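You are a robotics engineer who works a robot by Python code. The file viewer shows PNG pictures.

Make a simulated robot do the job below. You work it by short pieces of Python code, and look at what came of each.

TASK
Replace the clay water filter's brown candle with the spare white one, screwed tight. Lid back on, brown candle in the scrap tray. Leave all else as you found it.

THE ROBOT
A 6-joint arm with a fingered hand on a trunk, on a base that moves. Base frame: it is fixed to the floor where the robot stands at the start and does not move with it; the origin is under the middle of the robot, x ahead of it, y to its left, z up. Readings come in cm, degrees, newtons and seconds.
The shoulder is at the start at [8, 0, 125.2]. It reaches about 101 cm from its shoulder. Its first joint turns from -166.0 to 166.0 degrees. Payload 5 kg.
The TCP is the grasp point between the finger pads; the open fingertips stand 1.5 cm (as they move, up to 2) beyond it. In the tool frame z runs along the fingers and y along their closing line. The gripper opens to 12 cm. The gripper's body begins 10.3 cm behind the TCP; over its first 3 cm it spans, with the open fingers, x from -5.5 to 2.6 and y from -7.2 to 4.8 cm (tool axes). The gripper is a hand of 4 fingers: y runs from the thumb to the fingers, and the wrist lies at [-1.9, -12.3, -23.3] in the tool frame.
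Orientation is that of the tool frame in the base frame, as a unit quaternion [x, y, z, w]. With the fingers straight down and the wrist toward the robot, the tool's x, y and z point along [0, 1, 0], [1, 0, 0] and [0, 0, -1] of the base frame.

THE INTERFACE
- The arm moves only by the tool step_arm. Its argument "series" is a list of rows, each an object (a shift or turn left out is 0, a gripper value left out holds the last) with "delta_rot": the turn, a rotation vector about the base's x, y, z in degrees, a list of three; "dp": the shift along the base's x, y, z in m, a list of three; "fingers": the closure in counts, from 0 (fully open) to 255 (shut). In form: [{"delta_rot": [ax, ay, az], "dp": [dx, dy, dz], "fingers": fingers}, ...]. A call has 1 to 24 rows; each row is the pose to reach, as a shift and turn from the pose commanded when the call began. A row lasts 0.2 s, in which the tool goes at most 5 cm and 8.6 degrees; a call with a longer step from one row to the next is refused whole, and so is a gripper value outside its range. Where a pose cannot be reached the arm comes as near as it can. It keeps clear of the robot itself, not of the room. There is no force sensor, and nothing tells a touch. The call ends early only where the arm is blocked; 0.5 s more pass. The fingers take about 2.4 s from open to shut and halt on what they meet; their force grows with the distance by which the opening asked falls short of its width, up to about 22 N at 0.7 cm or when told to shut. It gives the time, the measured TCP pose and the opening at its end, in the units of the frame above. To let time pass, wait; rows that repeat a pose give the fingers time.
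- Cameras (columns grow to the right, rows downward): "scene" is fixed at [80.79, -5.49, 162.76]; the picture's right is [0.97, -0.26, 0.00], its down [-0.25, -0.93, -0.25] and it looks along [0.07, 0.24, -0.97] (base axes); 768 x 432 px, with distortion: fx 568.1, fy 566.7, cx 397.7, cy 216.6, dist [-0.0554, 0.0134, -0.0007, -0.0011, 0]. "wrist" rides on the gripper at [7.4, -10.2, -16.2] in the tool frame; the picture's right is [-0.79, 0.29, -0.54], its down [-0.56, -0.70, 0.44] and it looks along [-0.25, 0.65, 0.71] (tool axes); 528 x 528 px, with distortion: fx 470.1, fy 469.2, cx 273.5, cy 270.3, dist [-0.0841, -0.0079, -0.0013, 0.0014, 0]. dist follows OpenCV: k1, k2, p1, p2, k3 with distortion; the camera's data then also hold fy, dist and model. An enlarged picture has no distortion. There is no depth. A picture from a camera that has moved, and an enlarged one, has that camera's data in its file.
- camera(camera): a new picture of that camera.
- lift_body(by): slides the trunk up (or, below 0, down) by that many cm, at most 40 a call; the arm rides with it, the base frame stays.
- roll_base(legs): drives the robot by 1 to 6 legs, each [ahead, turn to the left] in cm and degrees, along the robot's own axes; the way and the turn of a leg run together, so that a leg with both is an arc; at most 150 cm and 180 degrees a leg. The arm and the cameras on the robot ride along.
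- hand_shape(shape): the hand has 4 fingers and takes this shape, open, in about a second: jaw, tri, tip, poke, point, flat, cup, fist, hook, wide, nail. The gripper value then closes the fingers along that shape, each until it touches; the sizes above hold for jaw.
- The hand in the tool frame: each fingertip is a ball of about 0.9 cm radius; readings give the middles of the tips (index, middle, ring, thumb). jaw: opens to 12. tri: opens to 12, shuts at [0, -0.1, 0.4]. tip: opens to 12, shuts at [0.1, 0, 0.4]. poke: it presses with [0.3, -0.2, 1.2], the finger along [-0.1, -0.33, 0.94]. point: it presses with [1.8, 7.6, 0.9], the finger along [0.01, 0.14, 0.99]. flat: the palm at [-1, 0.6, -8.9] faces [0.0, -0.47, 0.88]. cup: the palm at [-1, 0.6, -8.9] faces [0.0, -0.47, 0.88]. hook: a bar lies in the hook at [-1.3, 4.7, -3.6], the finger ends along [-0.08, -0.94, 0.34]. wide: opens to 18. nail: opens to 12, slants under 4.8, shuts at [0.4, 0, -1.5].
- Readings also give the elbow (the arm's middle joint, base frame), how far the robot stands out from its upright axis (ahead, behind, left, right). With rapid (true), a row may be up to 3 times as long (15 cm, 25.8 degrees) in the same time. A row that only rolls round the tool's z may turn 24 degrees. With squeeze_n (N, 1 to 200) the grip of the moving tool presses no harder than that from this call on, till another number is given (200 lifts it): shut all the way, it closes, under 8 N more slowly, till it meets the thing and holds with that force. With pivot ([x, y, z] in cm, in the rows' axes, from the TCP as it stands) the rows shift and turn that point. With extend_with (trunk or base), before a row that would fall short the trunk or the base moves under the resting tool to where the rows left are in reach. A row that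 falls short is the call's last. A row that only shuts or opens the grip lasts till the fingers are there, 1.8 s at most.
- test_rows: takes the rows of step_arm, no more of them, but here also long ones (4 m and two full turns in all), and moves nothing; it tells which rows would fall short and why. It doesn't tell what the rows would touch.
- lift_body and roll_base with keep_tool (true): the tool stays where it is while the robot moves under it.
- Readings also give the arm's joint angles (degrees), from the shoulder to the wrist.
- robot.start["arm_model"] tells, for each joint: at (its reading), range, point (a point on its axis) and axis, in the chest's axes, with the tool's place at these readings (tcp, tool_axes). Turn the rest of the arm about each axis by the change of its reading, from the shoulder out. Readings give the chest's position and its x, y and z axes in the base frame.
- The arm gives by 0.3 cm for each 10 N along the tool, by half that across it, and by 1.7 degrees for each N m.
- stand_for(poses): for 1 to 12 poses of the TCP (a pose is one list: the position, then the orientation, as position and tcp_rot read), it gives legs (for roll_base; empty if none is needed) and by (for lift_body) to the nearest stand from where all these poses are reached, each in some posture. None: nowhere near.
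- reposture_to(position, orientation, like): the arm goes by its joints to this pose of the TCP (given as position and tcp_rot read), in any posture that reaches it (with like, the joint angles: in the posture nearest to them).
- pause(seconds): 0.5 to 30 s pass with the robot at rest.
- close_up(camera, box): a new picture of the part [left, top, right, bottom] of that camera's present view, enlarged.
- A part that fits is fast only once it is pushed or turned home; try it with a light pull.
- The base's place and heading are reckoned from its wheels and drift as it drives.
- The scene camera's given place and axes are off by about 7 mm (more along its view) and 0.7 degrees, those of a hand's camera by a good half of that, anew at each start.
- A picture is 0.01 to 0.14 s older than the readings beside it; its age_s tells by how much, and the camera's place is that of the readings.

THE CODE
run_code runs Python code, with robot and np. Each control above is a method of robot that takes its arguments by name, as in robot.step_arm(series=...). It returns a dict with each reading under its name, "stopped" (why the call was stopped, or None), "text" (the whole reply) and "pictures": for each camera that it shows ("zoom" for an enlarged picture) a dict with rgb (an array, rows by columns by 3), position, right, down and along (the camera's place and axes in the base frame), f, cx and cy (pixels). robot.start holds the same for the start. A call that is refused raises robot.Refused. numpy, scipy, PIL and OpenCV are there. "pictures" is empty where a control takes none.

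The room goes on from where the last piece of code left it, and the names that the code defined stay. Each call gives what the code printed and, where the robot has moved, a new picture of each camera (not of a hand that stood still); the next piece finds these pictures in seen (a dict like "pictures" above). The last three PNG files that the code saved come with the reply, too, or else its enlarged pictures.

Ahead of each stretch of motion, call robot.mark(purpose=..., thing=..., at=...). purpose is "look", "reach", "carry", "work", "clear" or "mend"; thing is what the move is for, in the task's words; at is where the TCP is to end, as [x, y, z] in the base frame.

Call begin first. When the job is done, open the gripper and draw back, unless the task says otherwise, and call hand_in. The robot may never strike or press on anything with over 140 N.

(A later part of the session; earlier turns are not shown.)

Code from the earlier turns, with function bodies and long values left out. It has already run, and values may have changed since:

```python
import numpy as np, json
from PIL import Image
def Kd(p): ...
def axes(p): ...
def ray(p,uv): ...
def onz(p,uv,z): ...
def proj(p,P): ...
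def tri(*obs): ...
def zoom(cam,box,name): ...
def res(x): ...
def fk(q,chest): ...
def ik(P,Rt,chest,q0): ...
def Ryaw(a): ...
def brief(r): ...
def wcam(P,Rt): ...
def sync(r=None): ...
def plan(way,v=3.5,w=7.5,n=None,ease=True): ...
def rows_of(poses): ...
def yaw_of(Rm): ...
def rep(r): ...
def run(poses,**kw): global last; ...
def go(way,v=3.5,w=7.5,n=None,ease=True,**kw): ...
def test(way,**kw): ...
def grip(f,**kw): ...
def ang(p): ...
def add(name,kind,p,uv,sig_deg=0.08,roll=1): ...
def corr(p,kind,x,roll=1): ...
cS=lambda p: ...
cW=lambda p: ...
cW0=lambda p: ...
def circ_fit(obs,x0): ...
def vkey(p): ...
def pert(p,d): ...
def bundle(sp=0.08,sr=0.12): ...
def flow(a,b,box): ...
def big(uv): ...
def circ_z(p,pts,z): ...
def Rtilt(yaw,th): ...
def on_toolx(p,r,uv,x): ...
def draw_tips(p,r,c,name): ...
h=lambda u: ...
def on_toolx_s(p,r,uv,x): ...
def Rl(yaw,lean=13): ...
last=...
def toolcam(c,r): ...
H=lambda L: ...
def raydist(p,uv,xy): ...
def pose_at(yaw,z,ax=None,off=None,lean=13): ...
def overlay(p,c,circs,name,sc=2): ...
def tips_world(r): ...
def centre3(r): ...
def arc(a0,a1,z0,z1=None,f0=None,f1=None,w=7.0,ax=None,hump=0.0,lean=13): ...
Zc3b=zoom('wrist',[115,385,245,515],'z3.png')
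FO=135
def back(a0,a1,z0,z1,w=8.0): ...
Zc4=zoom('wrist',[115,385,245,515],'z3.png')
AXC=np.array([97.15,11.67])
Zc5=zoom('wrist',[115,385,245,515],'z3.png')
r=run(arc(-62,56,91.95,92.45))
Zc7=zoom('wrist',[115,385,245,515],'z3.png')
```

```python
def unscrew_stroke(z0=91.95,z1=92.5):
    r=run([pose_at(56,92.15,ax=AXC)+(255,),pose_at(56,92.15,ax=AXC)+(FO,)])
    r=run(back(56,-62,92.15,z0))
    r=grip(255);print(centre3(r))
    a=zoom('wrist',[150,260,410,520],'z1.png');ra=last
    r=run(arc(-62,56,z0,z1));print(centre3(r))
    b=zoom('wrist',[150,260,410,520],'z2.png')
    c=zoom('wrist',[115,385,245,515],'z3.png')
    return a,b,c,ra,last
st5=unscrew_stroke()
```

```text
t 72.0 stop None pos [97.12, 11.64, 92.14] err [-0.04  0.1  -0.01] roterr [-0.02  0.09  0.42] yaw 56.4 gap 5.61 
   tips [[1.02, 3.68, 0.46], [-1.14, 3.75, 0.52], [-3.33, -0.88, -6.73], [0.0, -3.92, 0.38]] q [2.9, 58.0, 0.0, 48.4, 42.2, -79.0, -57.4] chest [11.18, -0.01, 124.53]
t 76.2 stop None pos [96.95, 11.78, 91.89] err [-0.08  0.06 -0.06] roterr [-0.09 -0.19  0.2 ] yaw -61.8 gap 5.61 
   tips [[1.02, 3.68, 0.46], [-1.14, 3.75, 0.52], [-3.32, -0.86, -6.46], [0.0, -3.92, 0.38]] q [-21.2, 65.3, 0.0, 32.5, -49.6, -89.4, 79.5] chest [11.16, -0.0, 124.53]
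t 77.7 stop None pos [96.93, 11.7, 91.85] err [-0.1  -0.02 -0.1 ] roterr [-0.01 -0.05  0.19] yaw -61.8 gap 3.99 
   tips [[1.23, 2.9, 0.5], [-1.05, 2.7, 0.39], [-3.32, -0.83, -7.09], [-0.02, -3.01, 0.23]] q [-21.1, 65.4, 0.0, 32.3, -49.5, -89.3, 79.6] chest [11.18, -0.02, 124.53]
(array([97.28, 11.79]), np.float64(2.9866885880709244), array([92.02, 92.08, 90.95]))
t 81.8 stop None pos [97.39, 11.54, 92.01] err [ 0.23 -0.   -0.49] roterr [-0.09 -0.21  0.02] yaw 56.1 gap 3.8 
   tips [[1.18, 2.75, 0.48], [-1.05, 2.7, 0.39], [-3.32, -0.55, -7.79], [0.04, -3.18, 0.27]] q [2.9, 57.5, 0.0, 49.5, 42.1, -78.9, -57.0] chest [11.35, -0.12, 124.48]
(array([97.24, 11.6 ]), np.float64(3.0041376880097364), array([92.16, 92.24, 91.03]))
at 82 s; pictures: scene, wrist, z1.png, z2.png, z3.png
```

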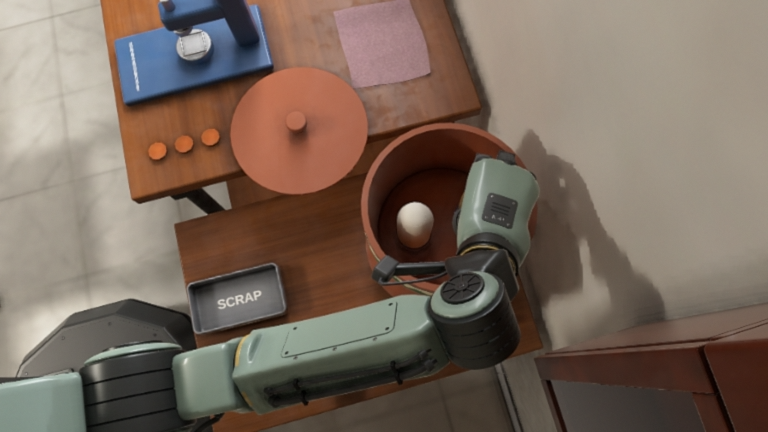

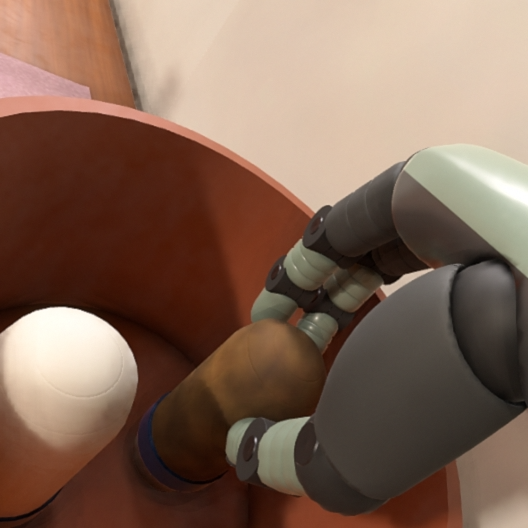

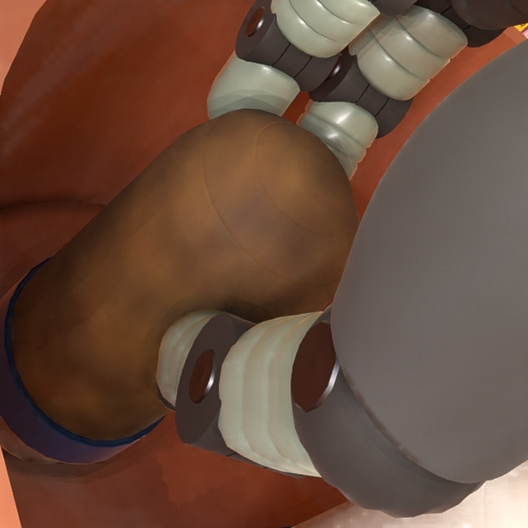

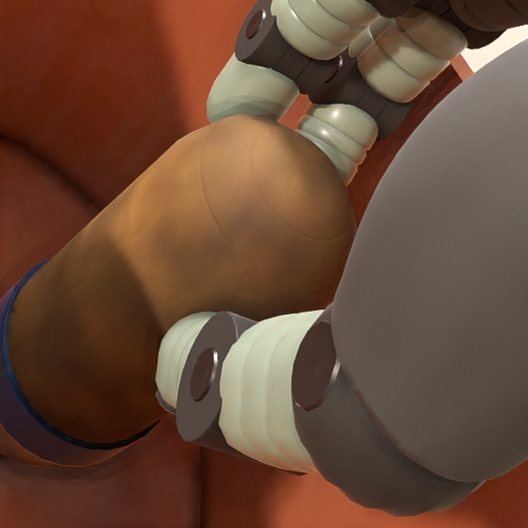

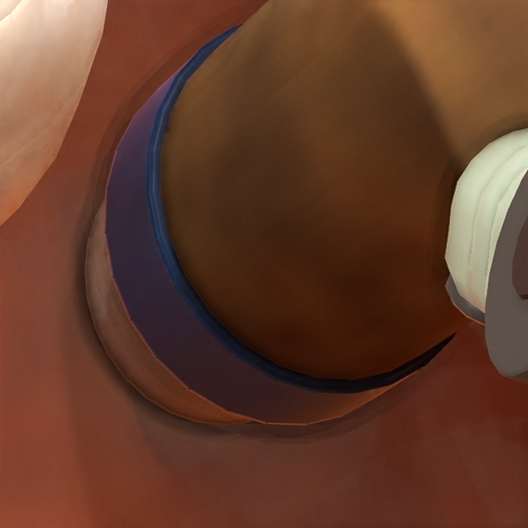

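```python
from scipy.ndimage import map_coordinates
def band_img(p,ctr,d=np.array([-0.77,0.64])):
    n=np.array([d[1],-d[0]]);ss=np.arange(-75,45,0.25);tt=np.arange(-40,40,0.5)
    U=ctr[0]+d[0]*ss[None]+n[0]*tt[:,None];V=ctr[1]+d[1]*ss[None]+n[1]*tt[:,None]
    return np.stack([map_coordinates(p['rgb'][...,k].astype(float),[V,U],order=1) for k in range(3)],-1)
L=[(Zc3b,(150,358)),(Zc4,(142,342)),(Zc5,(146,350)),(Zc7,(143,351)),(st5[2],(150,345))]
ims=[band_img(p,c) for p,c in L]
Image.fromarray(np.clip(np.vstack(ims)*2,0,255).astype(np.uint8)).resize((960,1600)).save('z1.png')
```

```text
at 82 s; pictures: z1.png
```

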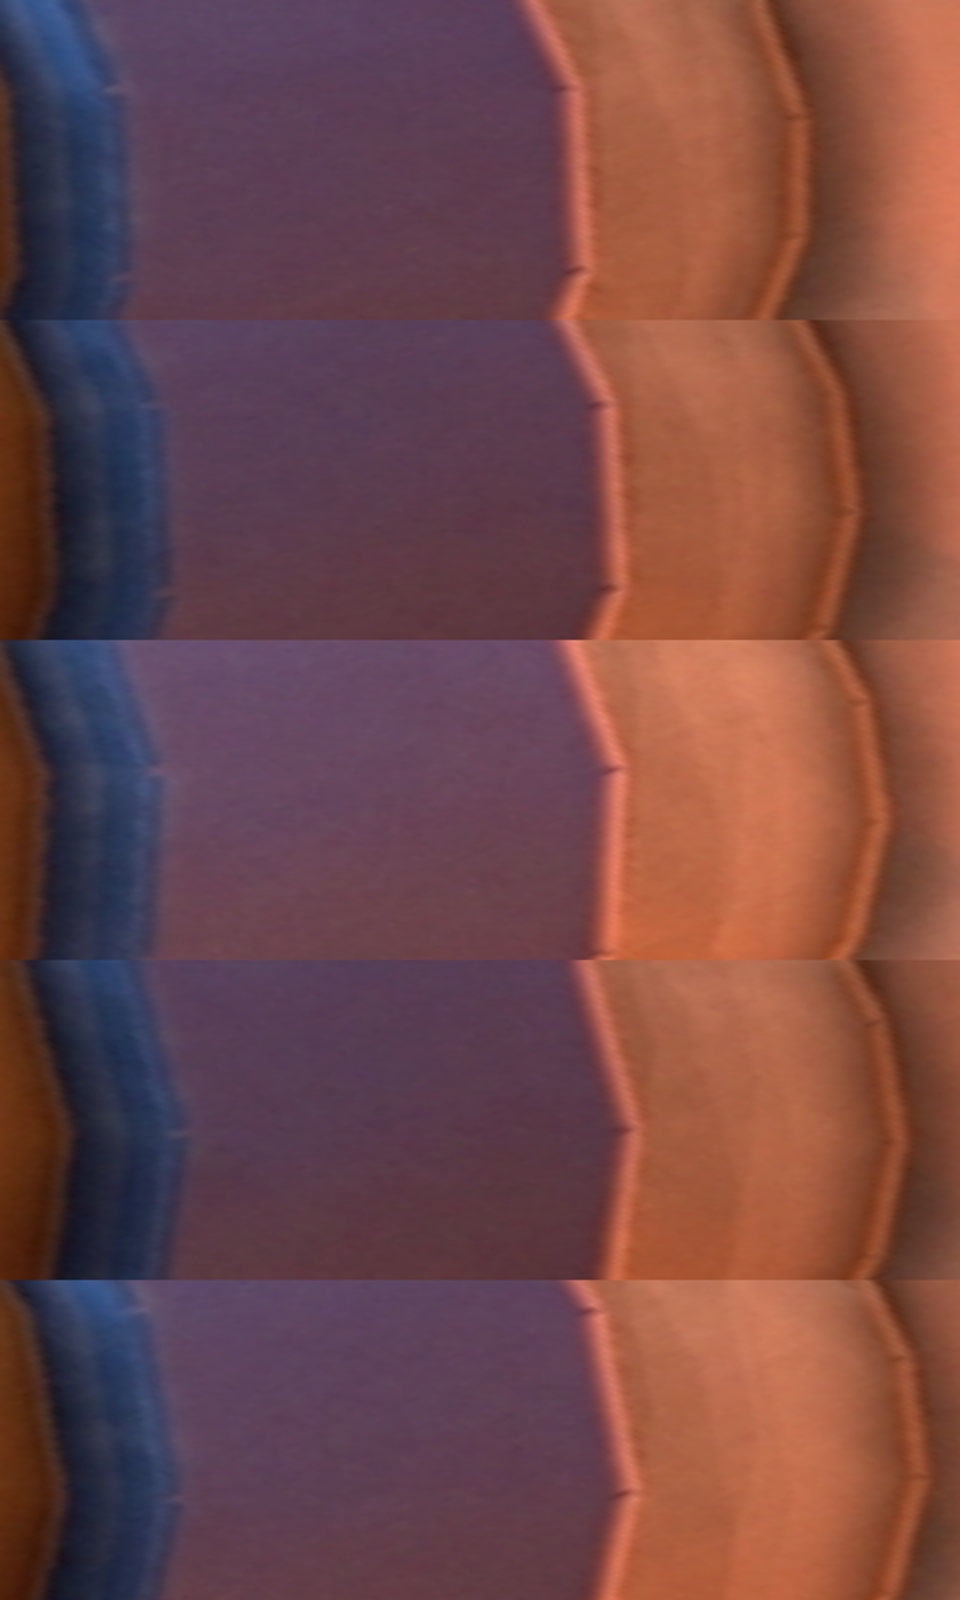

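```python
st6=unscrew_stroke(92.0,92.55)
```

```text
t 83.6 stop None pos [97.01, 11.63, 92.06] err [-0.15  0.09 -0.09] roterr [-0.06 -0.1   0.04] yaw 56.1 gap 5.65 
   tips [[1.21, 3.7, 0.48], [-1.07, 3.79, 0.39], [-3.3, -0.88, -6.59], [-0.01, -3.89, 0.29]] q [2.9, 57.5, 0.0, 49.4, 42.1, -78.9, -57.0] chest [11.06, 0.1, 124.5]
t 87.6 stop None pos [96.81, 11.74, 92.09] err [-0.22  0.02  0.09] roterr [-0.22 -0.12  0.07] yaw -61.9 gap 5.65 
   tips [[1.21, 3.7, 0.48], [-1.07, 3.79, 0.39], [-3.31, -0.86, -6.52], [-0.01, -3.89, 0.29]] q [-21.3, 65.4, 0.0, 32.3, -49.8, -89.6, 79.7] chest [11.07, 0.11, 124.5]
t 88.9 stop None pos [96.81, 11.72, 92.09] err [-0.22 -0.    0.09] roterr [-0.22 -0.12  0.07] yaw -61.9 gap 4.21 
   tips [[1.1, 3.08, 0.53], [-1.06, 2.87, 0.31], [-3.32, -0.84, -6.89], [0.1, -2.89, 0.3]] q [-21.2, 65.3, 0.0, 32.5, -49.7, -89.7, 79.4] chest [11.06, 0.11, 124.5]
(array([97.22, 11.68]), np.float64(2.9853449165742076), array([92.28, 92.45, 91.14]))
t 93.0 stop None pos [97.32, 11.32, 92.17] err [ 0.16 -0.22 -0.38] roterr [ 0.02 -0.23 -0.08] yaw 56.0 gap 3.88 
   tips [[1.11, 2.89, 0.47], [-1.21, 2.69, 0.35], [-3.33, -0.42, -7.78], [0.06, -3.04, 0.28]] q [3.0, 57.6, 0.0, 49.4, 42.0, -79.0, -56.9] chest [11.21, -0.06, 124.6]
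(array([97.19, 11.5 ]), np.float64(2.9802742725221982), array([92.37, 92.44, 91.21]))
at 93 s; pictures: scene, wrist, z1.png, z2.png, z3.png
```

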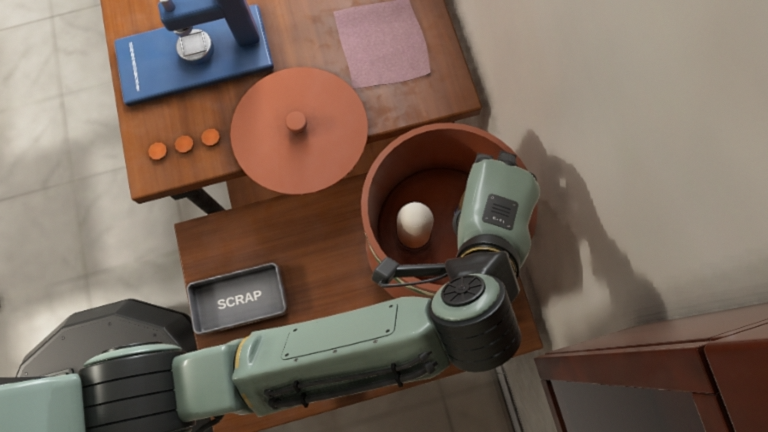

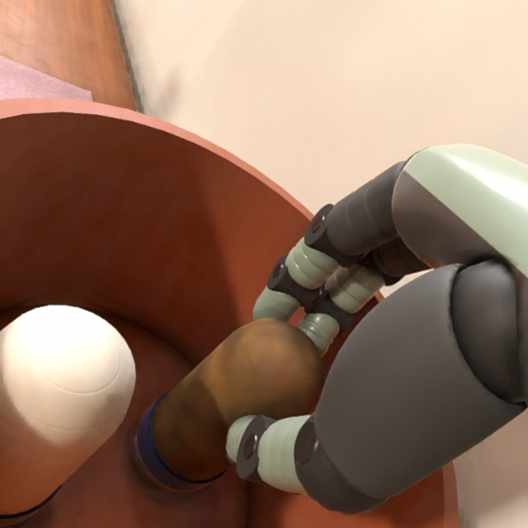

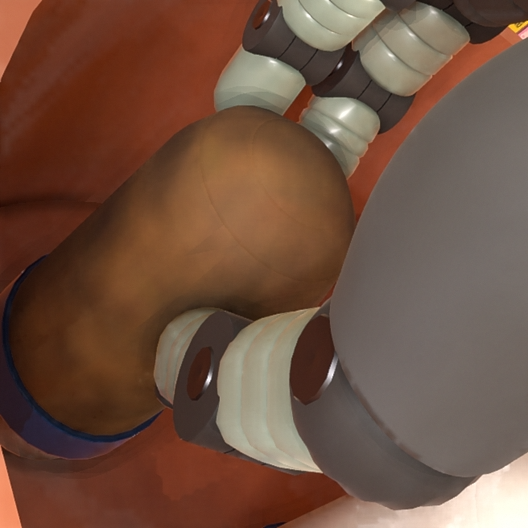

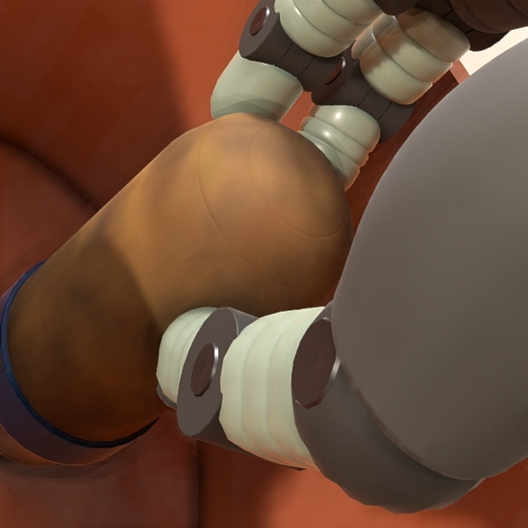

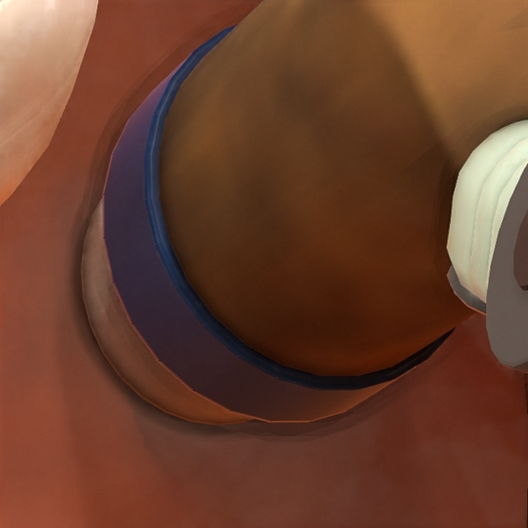

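```python
st7=unscrew_stroke(92.05,92.6)
L=[(st5[2],(150,345)),(st6[2],(148,343)),(st7[2],(148,343))]
Image.fromarray(np.clip(np.vstack([band_img(p,c) for p,c in L])*2,0,255).astype(np.uint8)).resize((960,960)).save('z4.png')
```

```text
t 94.6 stop None pos [97.23, 11.66, 92.0] err [ 0.07  0.12 -0.15] roterr [ 0.13 -0.26 -0.08] yaw 56.0 gap 5.74 
   tips [[1.09, 3.68, 0.51], [-1.15, 3.72, 0.38], [-3.28, -0.64, -6.71], [-0.04, -3.91, 0.29]] q [2.9, 57.4, 0.0, 49.3, 42.1, -78.7, -56.9] chest [11.03, -0.05, 124.52]
t 98.7 stop None pos [96.97, 11.77, 91.98] err [-0.06  0.05 -0.07] roterr [ 0.02 -0.17  0.09] yaw -61.9 gap 5.73 
   tips [[1.09, 3.68, 0.51], [-1.15, 3.72, 0.38], [-3.28, -0.79, -6.52], [0.02, -3.78, 0.28]] q [-21.1, 65.5, 0.0, 32.3, -49.6, -89.5, 79.5] chest [11.03, -0.03, 124.52]
t 100.0 stop None pos [96.97, 11.77, 92.01] err [-0.06  0.05 -0.04] roterr [ 0.13 -0.13  0.2 ] yaw -61.8 gap 4.2 
   tips [[1.14, 3.03, 0.5], [-1.09, 2.77, 0.33], [-3.32, -0.81, -6.72], [-0.02, -3.07, 0.28]] q [-21.1, 65.5, 0.0, 32.5, -49.5, -89.5, 79.3] chest [11.03, -0.04, 124.52]
(array([97.36, 11.87]), np.float64(3.057187358176991), array([92.21, 92.31, 91.05]))
t 104.1 stop None pos [97.25, 11.45, 92.24] err [ 0.09 -0.09 -0.36] roterr [-0.25 -0.3   0.26] yaw 56.3 gap 3.65 
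   tips [[1.1, 2.93, 0.46], [-1.25, 2.71, 0.45], [-3.33, -0.45, -7.84], [-0.06, -3.13, 0.32]] q [3.0, 57.7, 0.0, 49.4, 42.1, -79.2, -57.1] chest [11.22, 0.0, 124.6]
(array([97.13, 11.6 ]), np.float64(3.0444840561335846), array([92.44, 92.42, 91.23]))
at 104 s; pictures: scene, wrist, z2.png, z3.png, z4.png
```

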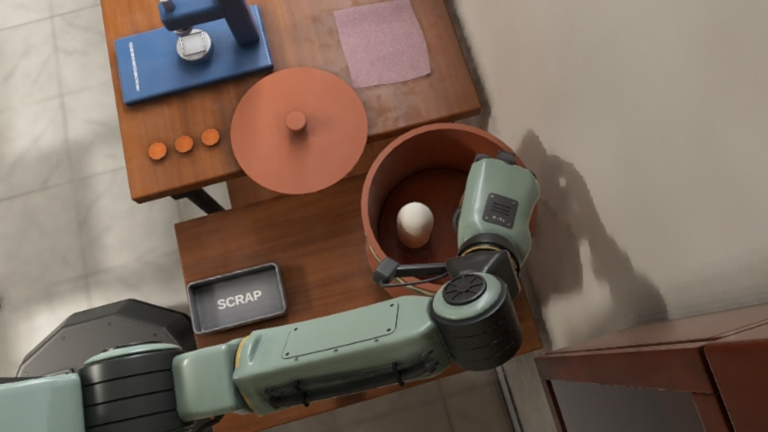

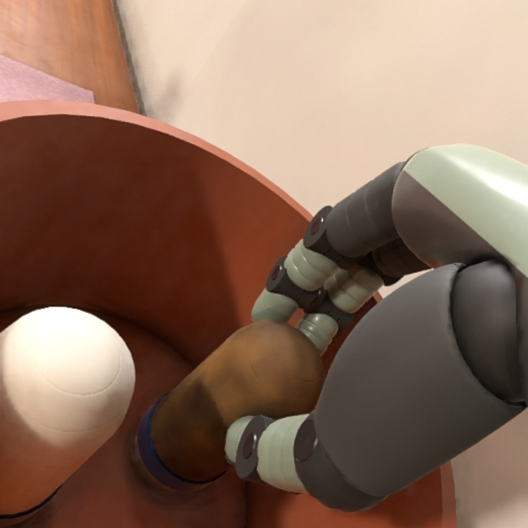

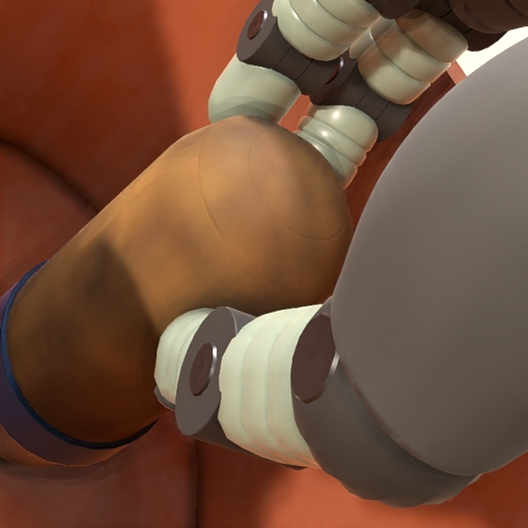

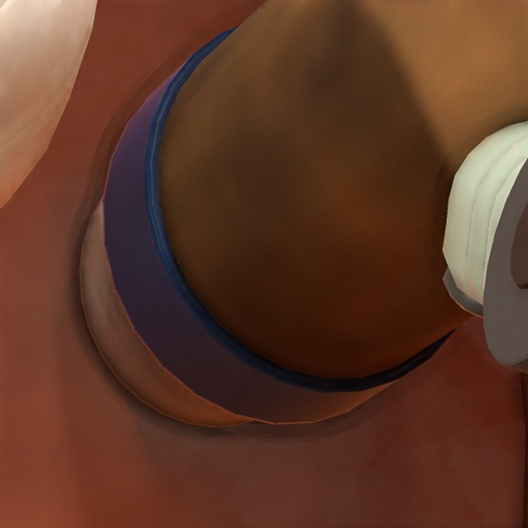

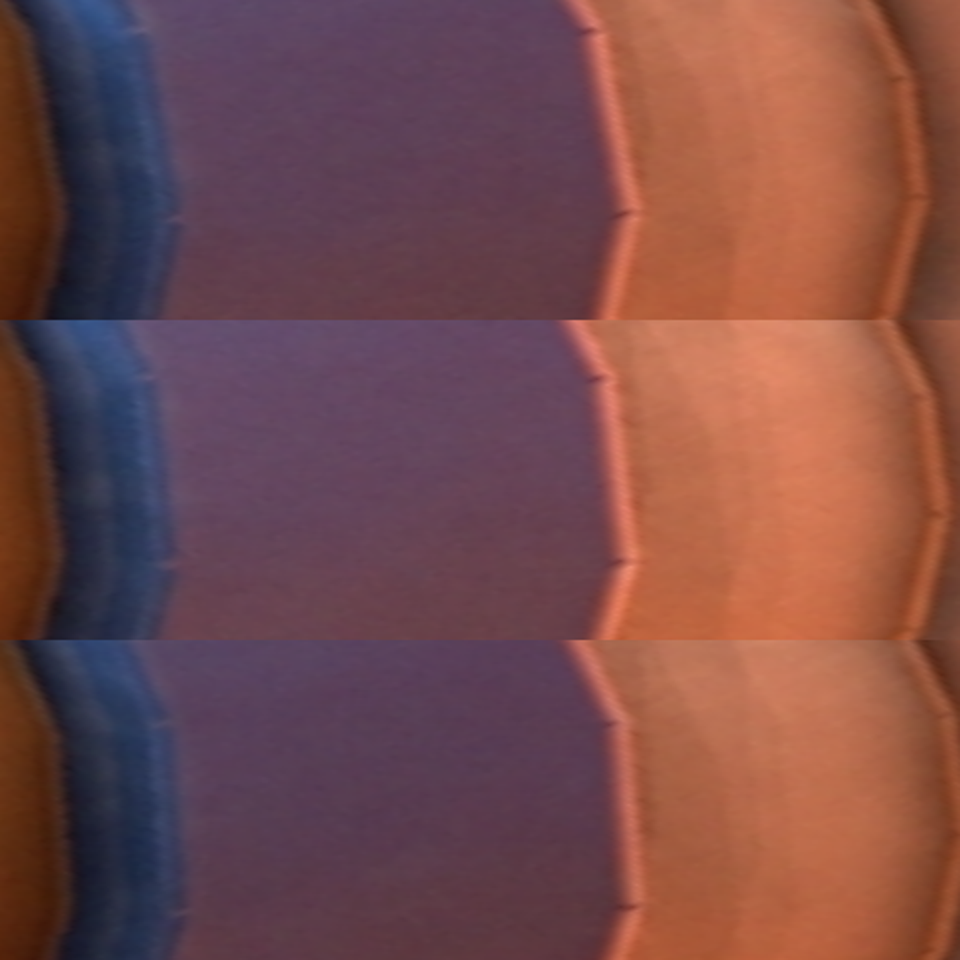

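```python
st8=unscrew_stroke(92.05,92.6)
L=[(st6[2],(142,348)),(st7[2],(142,348)),(st8[2],(142,348))]
Image.fromarray(np.clip(np.vstack([band_img(p,c) for p,c in L])*2,0,255).astype(np.uint8)).resize((960,960)).save('z4.png')
```

```text
t 105.8 stop None pos [97.1, 11.64, 92.04] err [-0.06  0.1  -0.11] roterr [ 0.   -0.25  0.17] yaw 56.2 gap 5.63 
   tips [[1.07, 3.72, 0.55], [-1.08, 3.7, 0.43], [-3.32, -0.8, -6.57], [-0.01, -3.89, 0.45]] q [2.9, 57.4, 0.0, 49.4, 42.2, -78.9, -57.2] chest [11.07, -0.12, 124.56]
t 109.9 stop None pos [96.99, 11.69, 92.01] err [-0.04 -0.03 -0.04] roterr [-0.11 -0.09  0.08] yaw -61.9 gap 5.63 
   tips [[1.07, 3.72, 0.55], [-1.08, 3.7, 0.43], [-3.38, -0.78, -6.51], [-0.01, -3.89, 0.45]] q [-21.1, 65.1, 0.0, 33.1, -49.6, -89.7, 79.2] chest [11.07, -0.11, 124.56]
t 111.4 stop None pos [96.98, 11.69, 92.0] err [-0.05 -0.03 -0.05] roterr [-0.1  -0.19  0.23] yaw -61.8 gap 3.88 
   tips [[1.19, 3.03, 0.53], [-1.1, 2.85, 0.52], [-3.44, -0.77, -7.04], [-0.03, -3.04, 0.36]] q [-21.1, 65.0, 0.0, 33.3, -49.6, -89.7, 79.1] chest [11.07, -0.12, 124.56]
(array([97.29, 11.67]), np.float64(3.0533244154308403), array([92.18, 92.14, 90.96]))
t 115.5 stop None pos [97.27, 11.33, 92.21] err [ 0.11 -0.21 -0.39] roterr [-0.04  0.    0.19] yaw 56.2 gap 3.69 
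   tips [[1.15, 2.93, 0.5], [-1.07, 2.65, 0.51], [-3.31, -0.53, -7.8], [0.1, -3.04, 0.35]] q [3.0, 57.8, 0.0, 49.0, 42.2, -79.1, -57.1] chest [11.34, -0.07, 124.54]
(array([97.01, 11.61]), np.float64(2.9833510571081465), array([92.38, 92.31, 91.19]))
at 116 s; pictures: scene, wrist, z2.png, z3.png, z4.png
```

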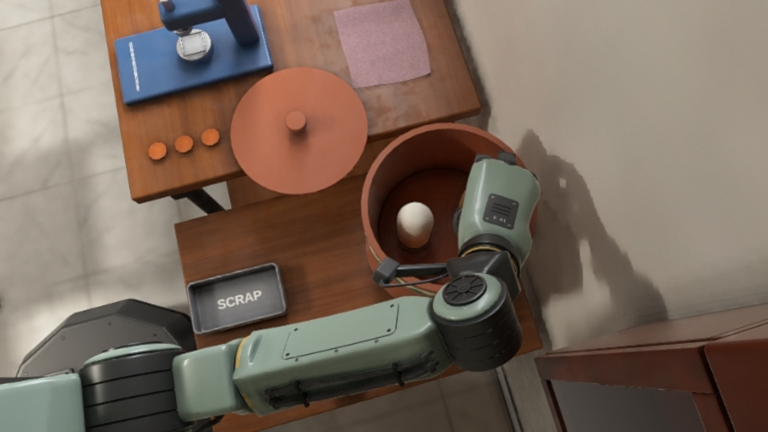

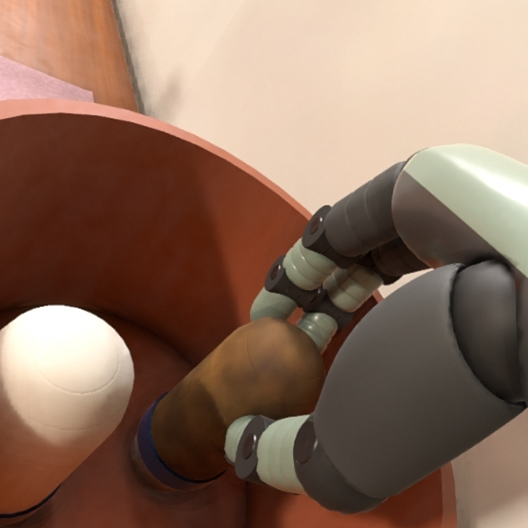

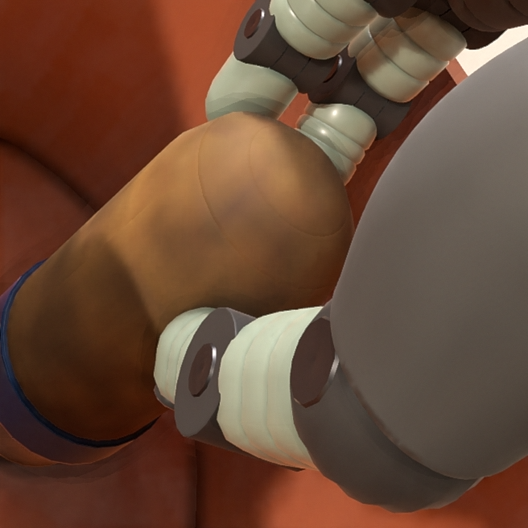

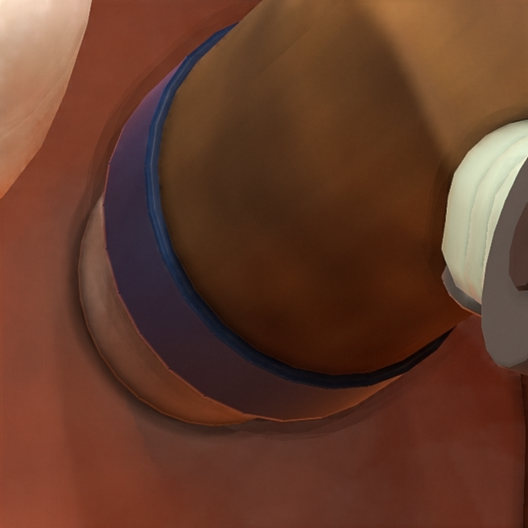

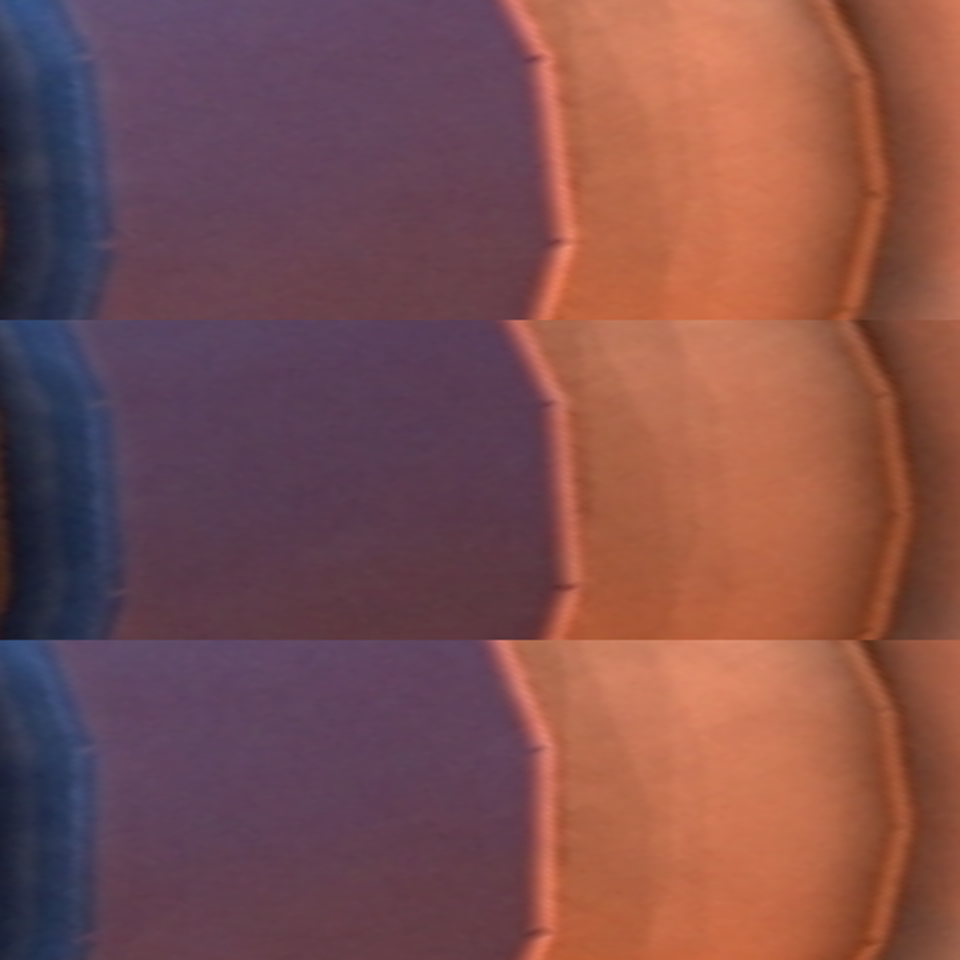

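```python
st9=unscrew_stroke(92.1,92.65)
L=[(st7[2],(142,348)),(st8[2],(142,348)),(st9[2],(142,348))]
Image.fromarray(np.clip(np.vstack([band_img(p,c) for p,c in L])*2,0,255).astype(np.uint8)).resize((960,960)).save('z4.png')
```

```text
t 117.2 stop None pos [97.09, 11.52, 92.05] err [-0.07 -0.02 -0.1 ] roterr [ 0.05 -0.13  0.04] yaw 56.1 gap 5.67 
   tips [[1.14, 3.74, 0.51], [-1.2, 3.82, 0.52], [-3.36, -0.77, -6.63], [0.0, -3.85, 0.34]] q [2.9, 57.6, 0.0, 49.2, 42.1, -78.9, -57.0] chest [11.16, -0.04, 124.44]
t 121.2 stop None pos [96.99, 11.54, 92.1] err [-0.04 -0.18  0.  ] roterr [-0.36 -0.04  0.06] yaw -61.9 gap 5.67 
   tips [[1.14, 3.74, 0.51], [-1.2, 3.82, 0.52], [-3.36, -0.77, -6.63], [0.0, -3.85, 0.34]] q [-21.1, 65.3, 0.0, 32.8, -49.9, -89.7, 79.3] chest [11.18, -0.04, 124.44]
t 122.5 stop None pos [97.0, 11.54, 92.1] err [-0.03 -0.18  0.  ] roterr [-0.27  0.    0.2 ] yaw -61.8 gap 4.08 
   tips [[1.12, 2.85, 0.48], [-1.23, 2.55, 0.44], [-3.23, -0.79, -6.77], [0.01, -3.22, 0.29]] q [-21.1, 65.2, 0.0, 33.0, -49.8, -89.7, 79.0] chest [11.18, -0.04, 124.44]
(array([97.25, 11.72]), np.float64(3.0394658873615477), array([92.28, 92.26, 91.08]))
t 126.6 stop None pos [97.48, 11.43, 92.3] err [ 0.32 -0.11 -0.35] roterr [-0.36 -0.32 -0.34] yaw 55.8 gap 3.71 
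   tips [[1.2, 2.84, 0.5], [-1.12, 2.68, 0.42], [-3.31, -0.48, -7.8], [0.01, -3.03, 0.28]] q [2.9, 57.5, 0.0, 49.9, 41.6, -78.9, -56.6] chest [11.24, 0.03, 124.45]
(array([97.32, 11.62]), np.float64(2.9696608929206456), array([92.44, 92.5 , 91.35]))
at 127 s; pictures: scene, wrist, z2.png, z3.png, z4.png
```

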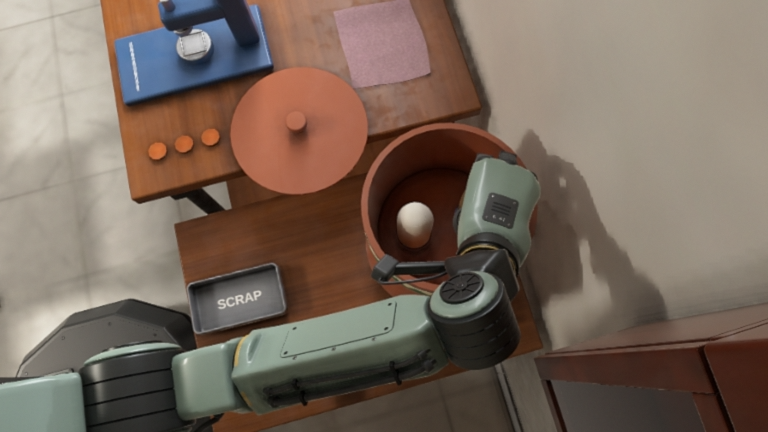

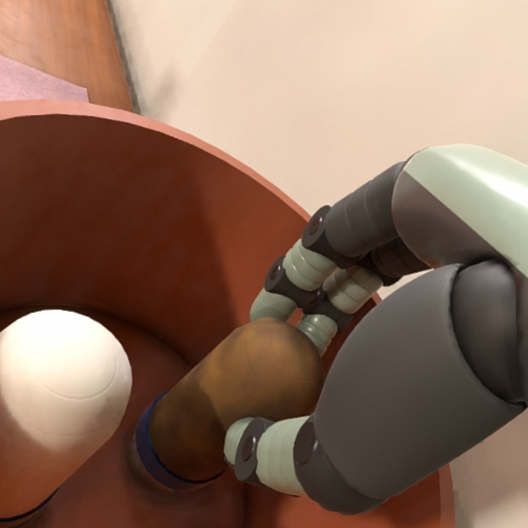

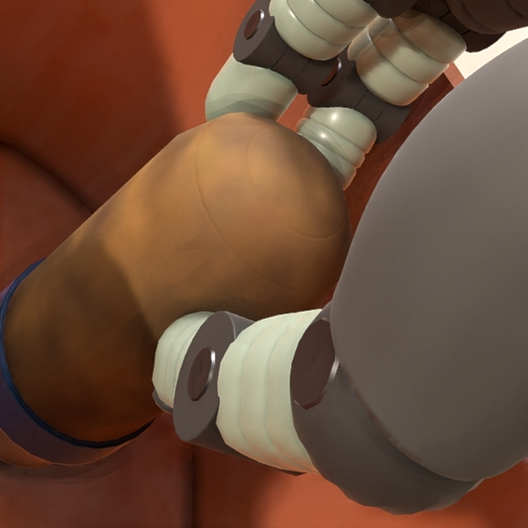

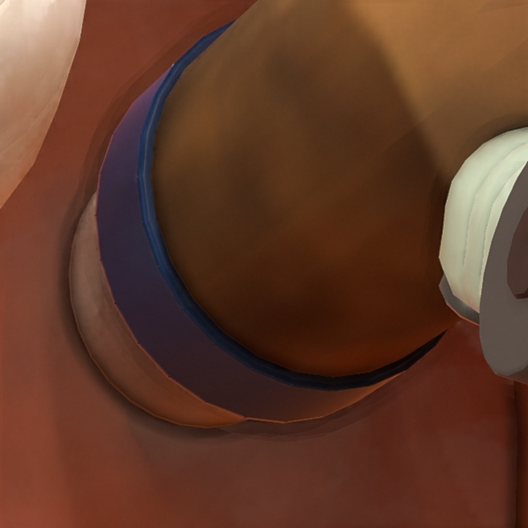

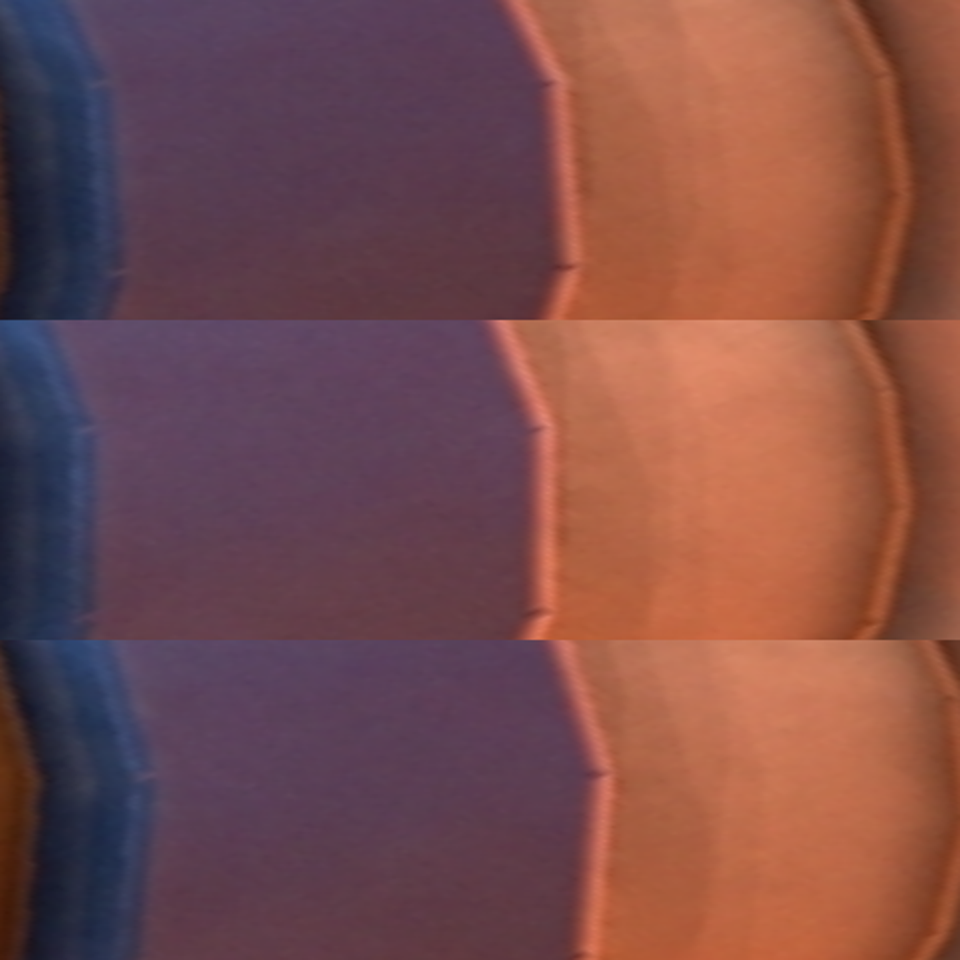

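```python
st10=unscrew_stroke(92.15,92.7)
L=[(st8[2],(135,354)),(st9[2],(135,354)),(st10[2],(135,354))]
Image.fromarray(np.clip(np.vstack([band_img(p,c) for p,c in L])*2,0,255).astype(np.uint8)).resize((960,960)).save('z4.png')
```

```text
t 128.3 stop None pos [97.11, 11.52, 92.14] err [-0.05 -0.02 -0.01] roterr [-0.23  0.15  0.41] yaw 56.4 gap 5.69 
   tips [[1.05, 3.71, 0.55], [-1.12, 3.84, 0.57], [-3.31, -0.76, -6.53], [-0.03, -3.76, 0.34]] q [2.9, 57.8, 0.0, 48.8, 42.0, -79.0, -57.2] chest [10.96, -0.03, 124.58]
t 132.5 stop None pos [96.93, 11.79, 92.13] err [-0.1   0.07 -0.02] roterr [0.13 0.35 0.27] yaw -61.7 gap 5.67 
   tips [[1.05, 3.71, 0.55], [-1.14, 3.68, 0.56], [-3.31, -0.76, -6.53], [-0.03, -3.76, 0.34]] q [-21.1, 65.5, 0.0, 32.4, -49.3, -89.7, 79.1] chest [10.95, -0.02, 124.58]
t 134.0 stop None pos [96.89, 11.65, 91.99] err [-0.14 -0.07 -0.16] roterr [0.14 0.25 0.42] yaw -61.5 gap 3.94 
   tips [[1.17, 2.85, 0.56], [-1.18, 2.75, 0.37], [-3.4, -0.81, -7.13], [-0.05, -3.02, 0.35]] q [-21.0, 65.5, 0.0, 32.5, -49.2, -89.7, 79.0] chest [10.97, -0.04, 124.58]
(array([97.08, 11.63]), np.float64(2.9781486485078195), array([92.07, 92.24, 90.98]))
t 138.1 stop None pos [97.32, 11.44, 92.42] err [ 0.16 -0.1  -0.28] roterr [-0.11 -0.21  0.17] yaw 56.2 gap 3.64 
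   tips [[1.1, 2.81, 0.46], [-1.14, 2.73, 0.51], [-3.3, -0.54, -7.82], [0.0, -3.09, 0.31]] q [2.9, 57.8, 0.0, 49.3, 42.0, -79.2, -56.9] chest [11.33, -0.08, 124.44]
(array([97.29, 11.51]), np.float64(2.984462502741163), array([92.6 , 92.54, 91.42]))
at 138 s; pictures: scene, wrist, z2.png, z3.png, z4.png
```

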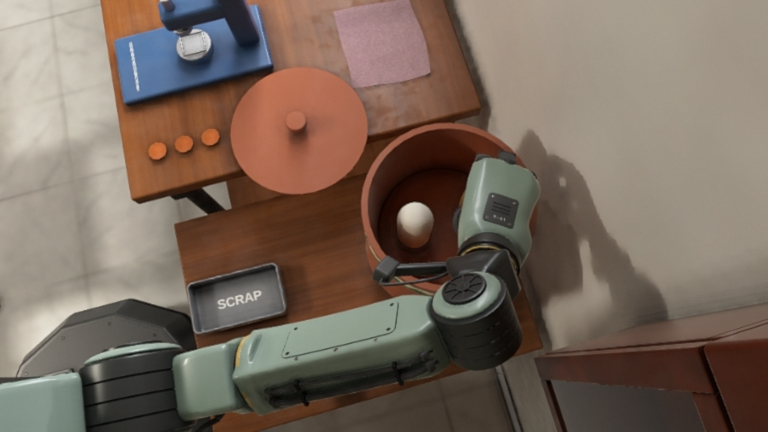

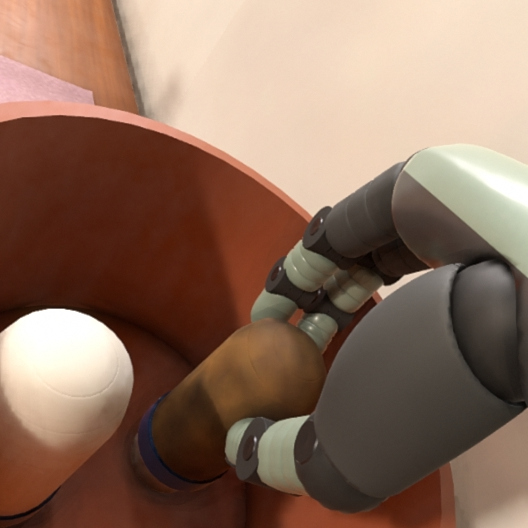

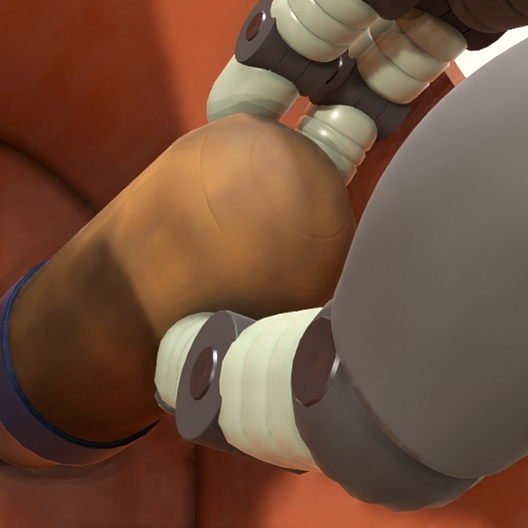

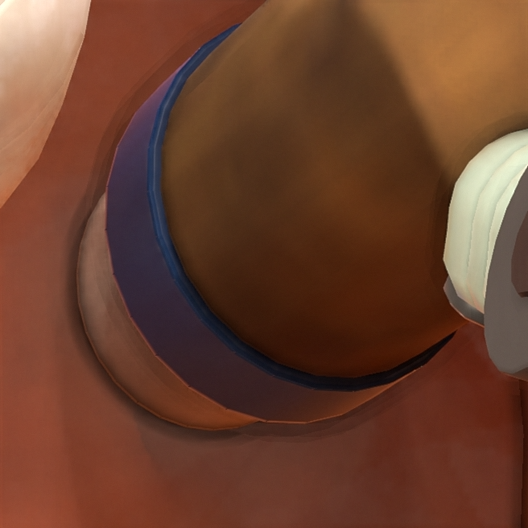

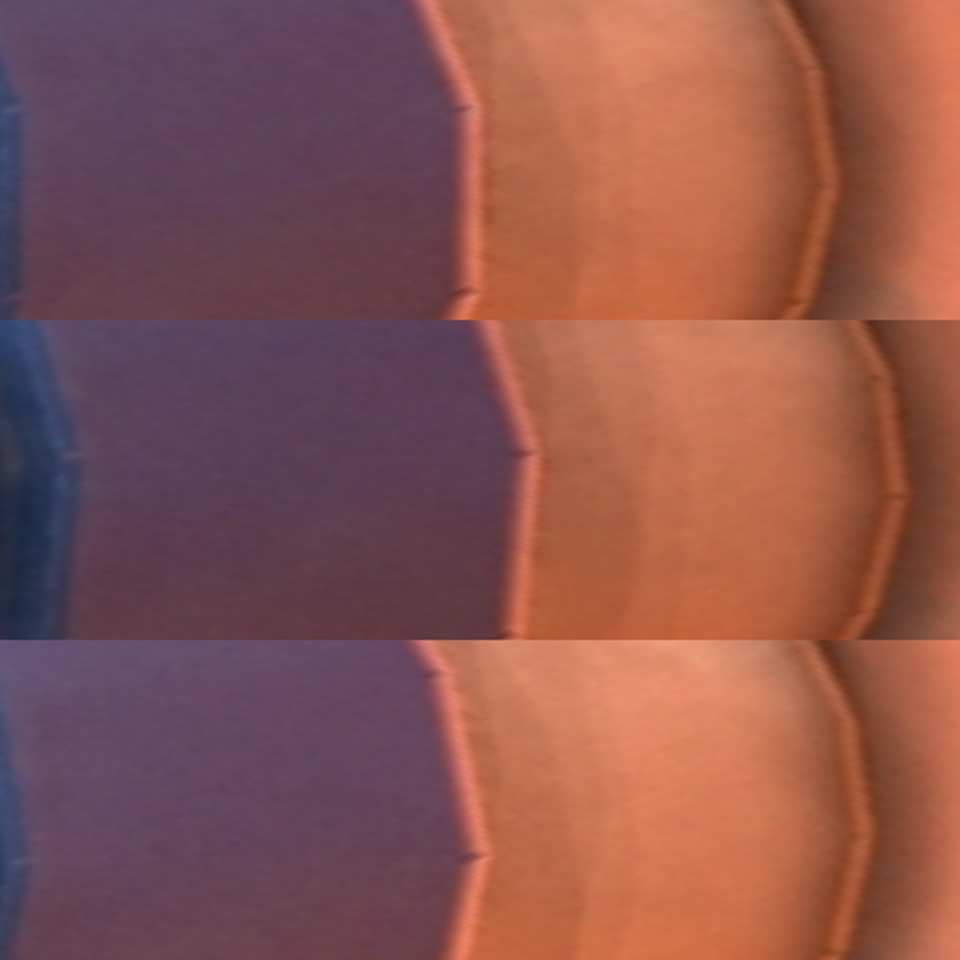

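```python
st11=unscrew_stroke(92.2,92.8)
L=[(st9[2],(135,354)),(st10[2],(135,354)),(st11[2],(135,354))]
Image.fromarray(np.clip(np.vstack([band_img(p,c) for p,c in L])*2,0,255).astype(np.uint8)).resize((960,960)).save('z4.png')
```

```text
t 139.8 stop None pos [97.07, 11.6, 91.99] err [-0.09  0.06 -0.16] roterr [ 0.02 -0.24  0.03] yaw 56.1 gap 5.64 
   tips [[1.2, 3.66, 0.43], [-1.07, 3.82, 0.52], [-3.35, -0.77, -6.6], [-0.04, -3.83, 0.4]] q [2.9, 57.5, 0.0, 49.2, 42.2, -78.8, -57.1] chest [11.07, -0.08, 124.54]
t 143.9 stop None pos [96.95, 11.78, 91.95] err [-0.08  0.06 -0.25] roterr [ 0.13 -0.13  0.2 ] yaw -61.8 gap 5.67 
   tips [[1.2, 3.66, 0.43], [-1.07, 3.82, 0.52], [-3.22, -0.91, -6.57], [-0.04, -3.83, 0.4]] q [-21.1, 65.0, 0.0, 33.5, -49.5, -89.8, 78.9] chest [11.07, -0.07, 124.54]
t 145.4 stop None pos [97.1, 11.73, 92.05] err [ 0.07  0.01 -0.15] roterr [ 0.13 -0.13  0.2 ] yaw -61.8 gap 3.92 
   tips [[1.14, 2.95, 0.5], [-1.23, 2.82, 0.38], [-3.3, -0.83, -7.1], [0.01, -3.02, 0.32]] q [-21.1, 65.2, 0.0, 33.0, -49.3, -89.6, 79.1] chest [11.09, -0.09, 124.54]
(array([97.29, 11.67]), np.float64(3.016783695700705), array([92.23, 92.31, 91.06]))
t 149.6 stop None pos [97.33, 11.58, 92.39] err [ 0.17  0.04 -0.41] roterr [-0.33 -0.16  0.27] yaw 56.3 gap 3.69 
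   tips [[1.13, 2.73, 0.5], [-1.29, 2.68, 0.42], [-3.3, -0.52, -7.84], [-0.04, -3.1, 0.25]] q [2.9, 57.8, 0.0, 49.4, 41.9, -79.3, -57.0] chest [11.24, -0.04, 124.46]
(array([97.34, 11.59]), np.float64(2.982435695208928), array([92.5 , 92.58, 91.46]))
at 150 s; pictures: scene, wrist, z2.png, z3.png, z4.png
```

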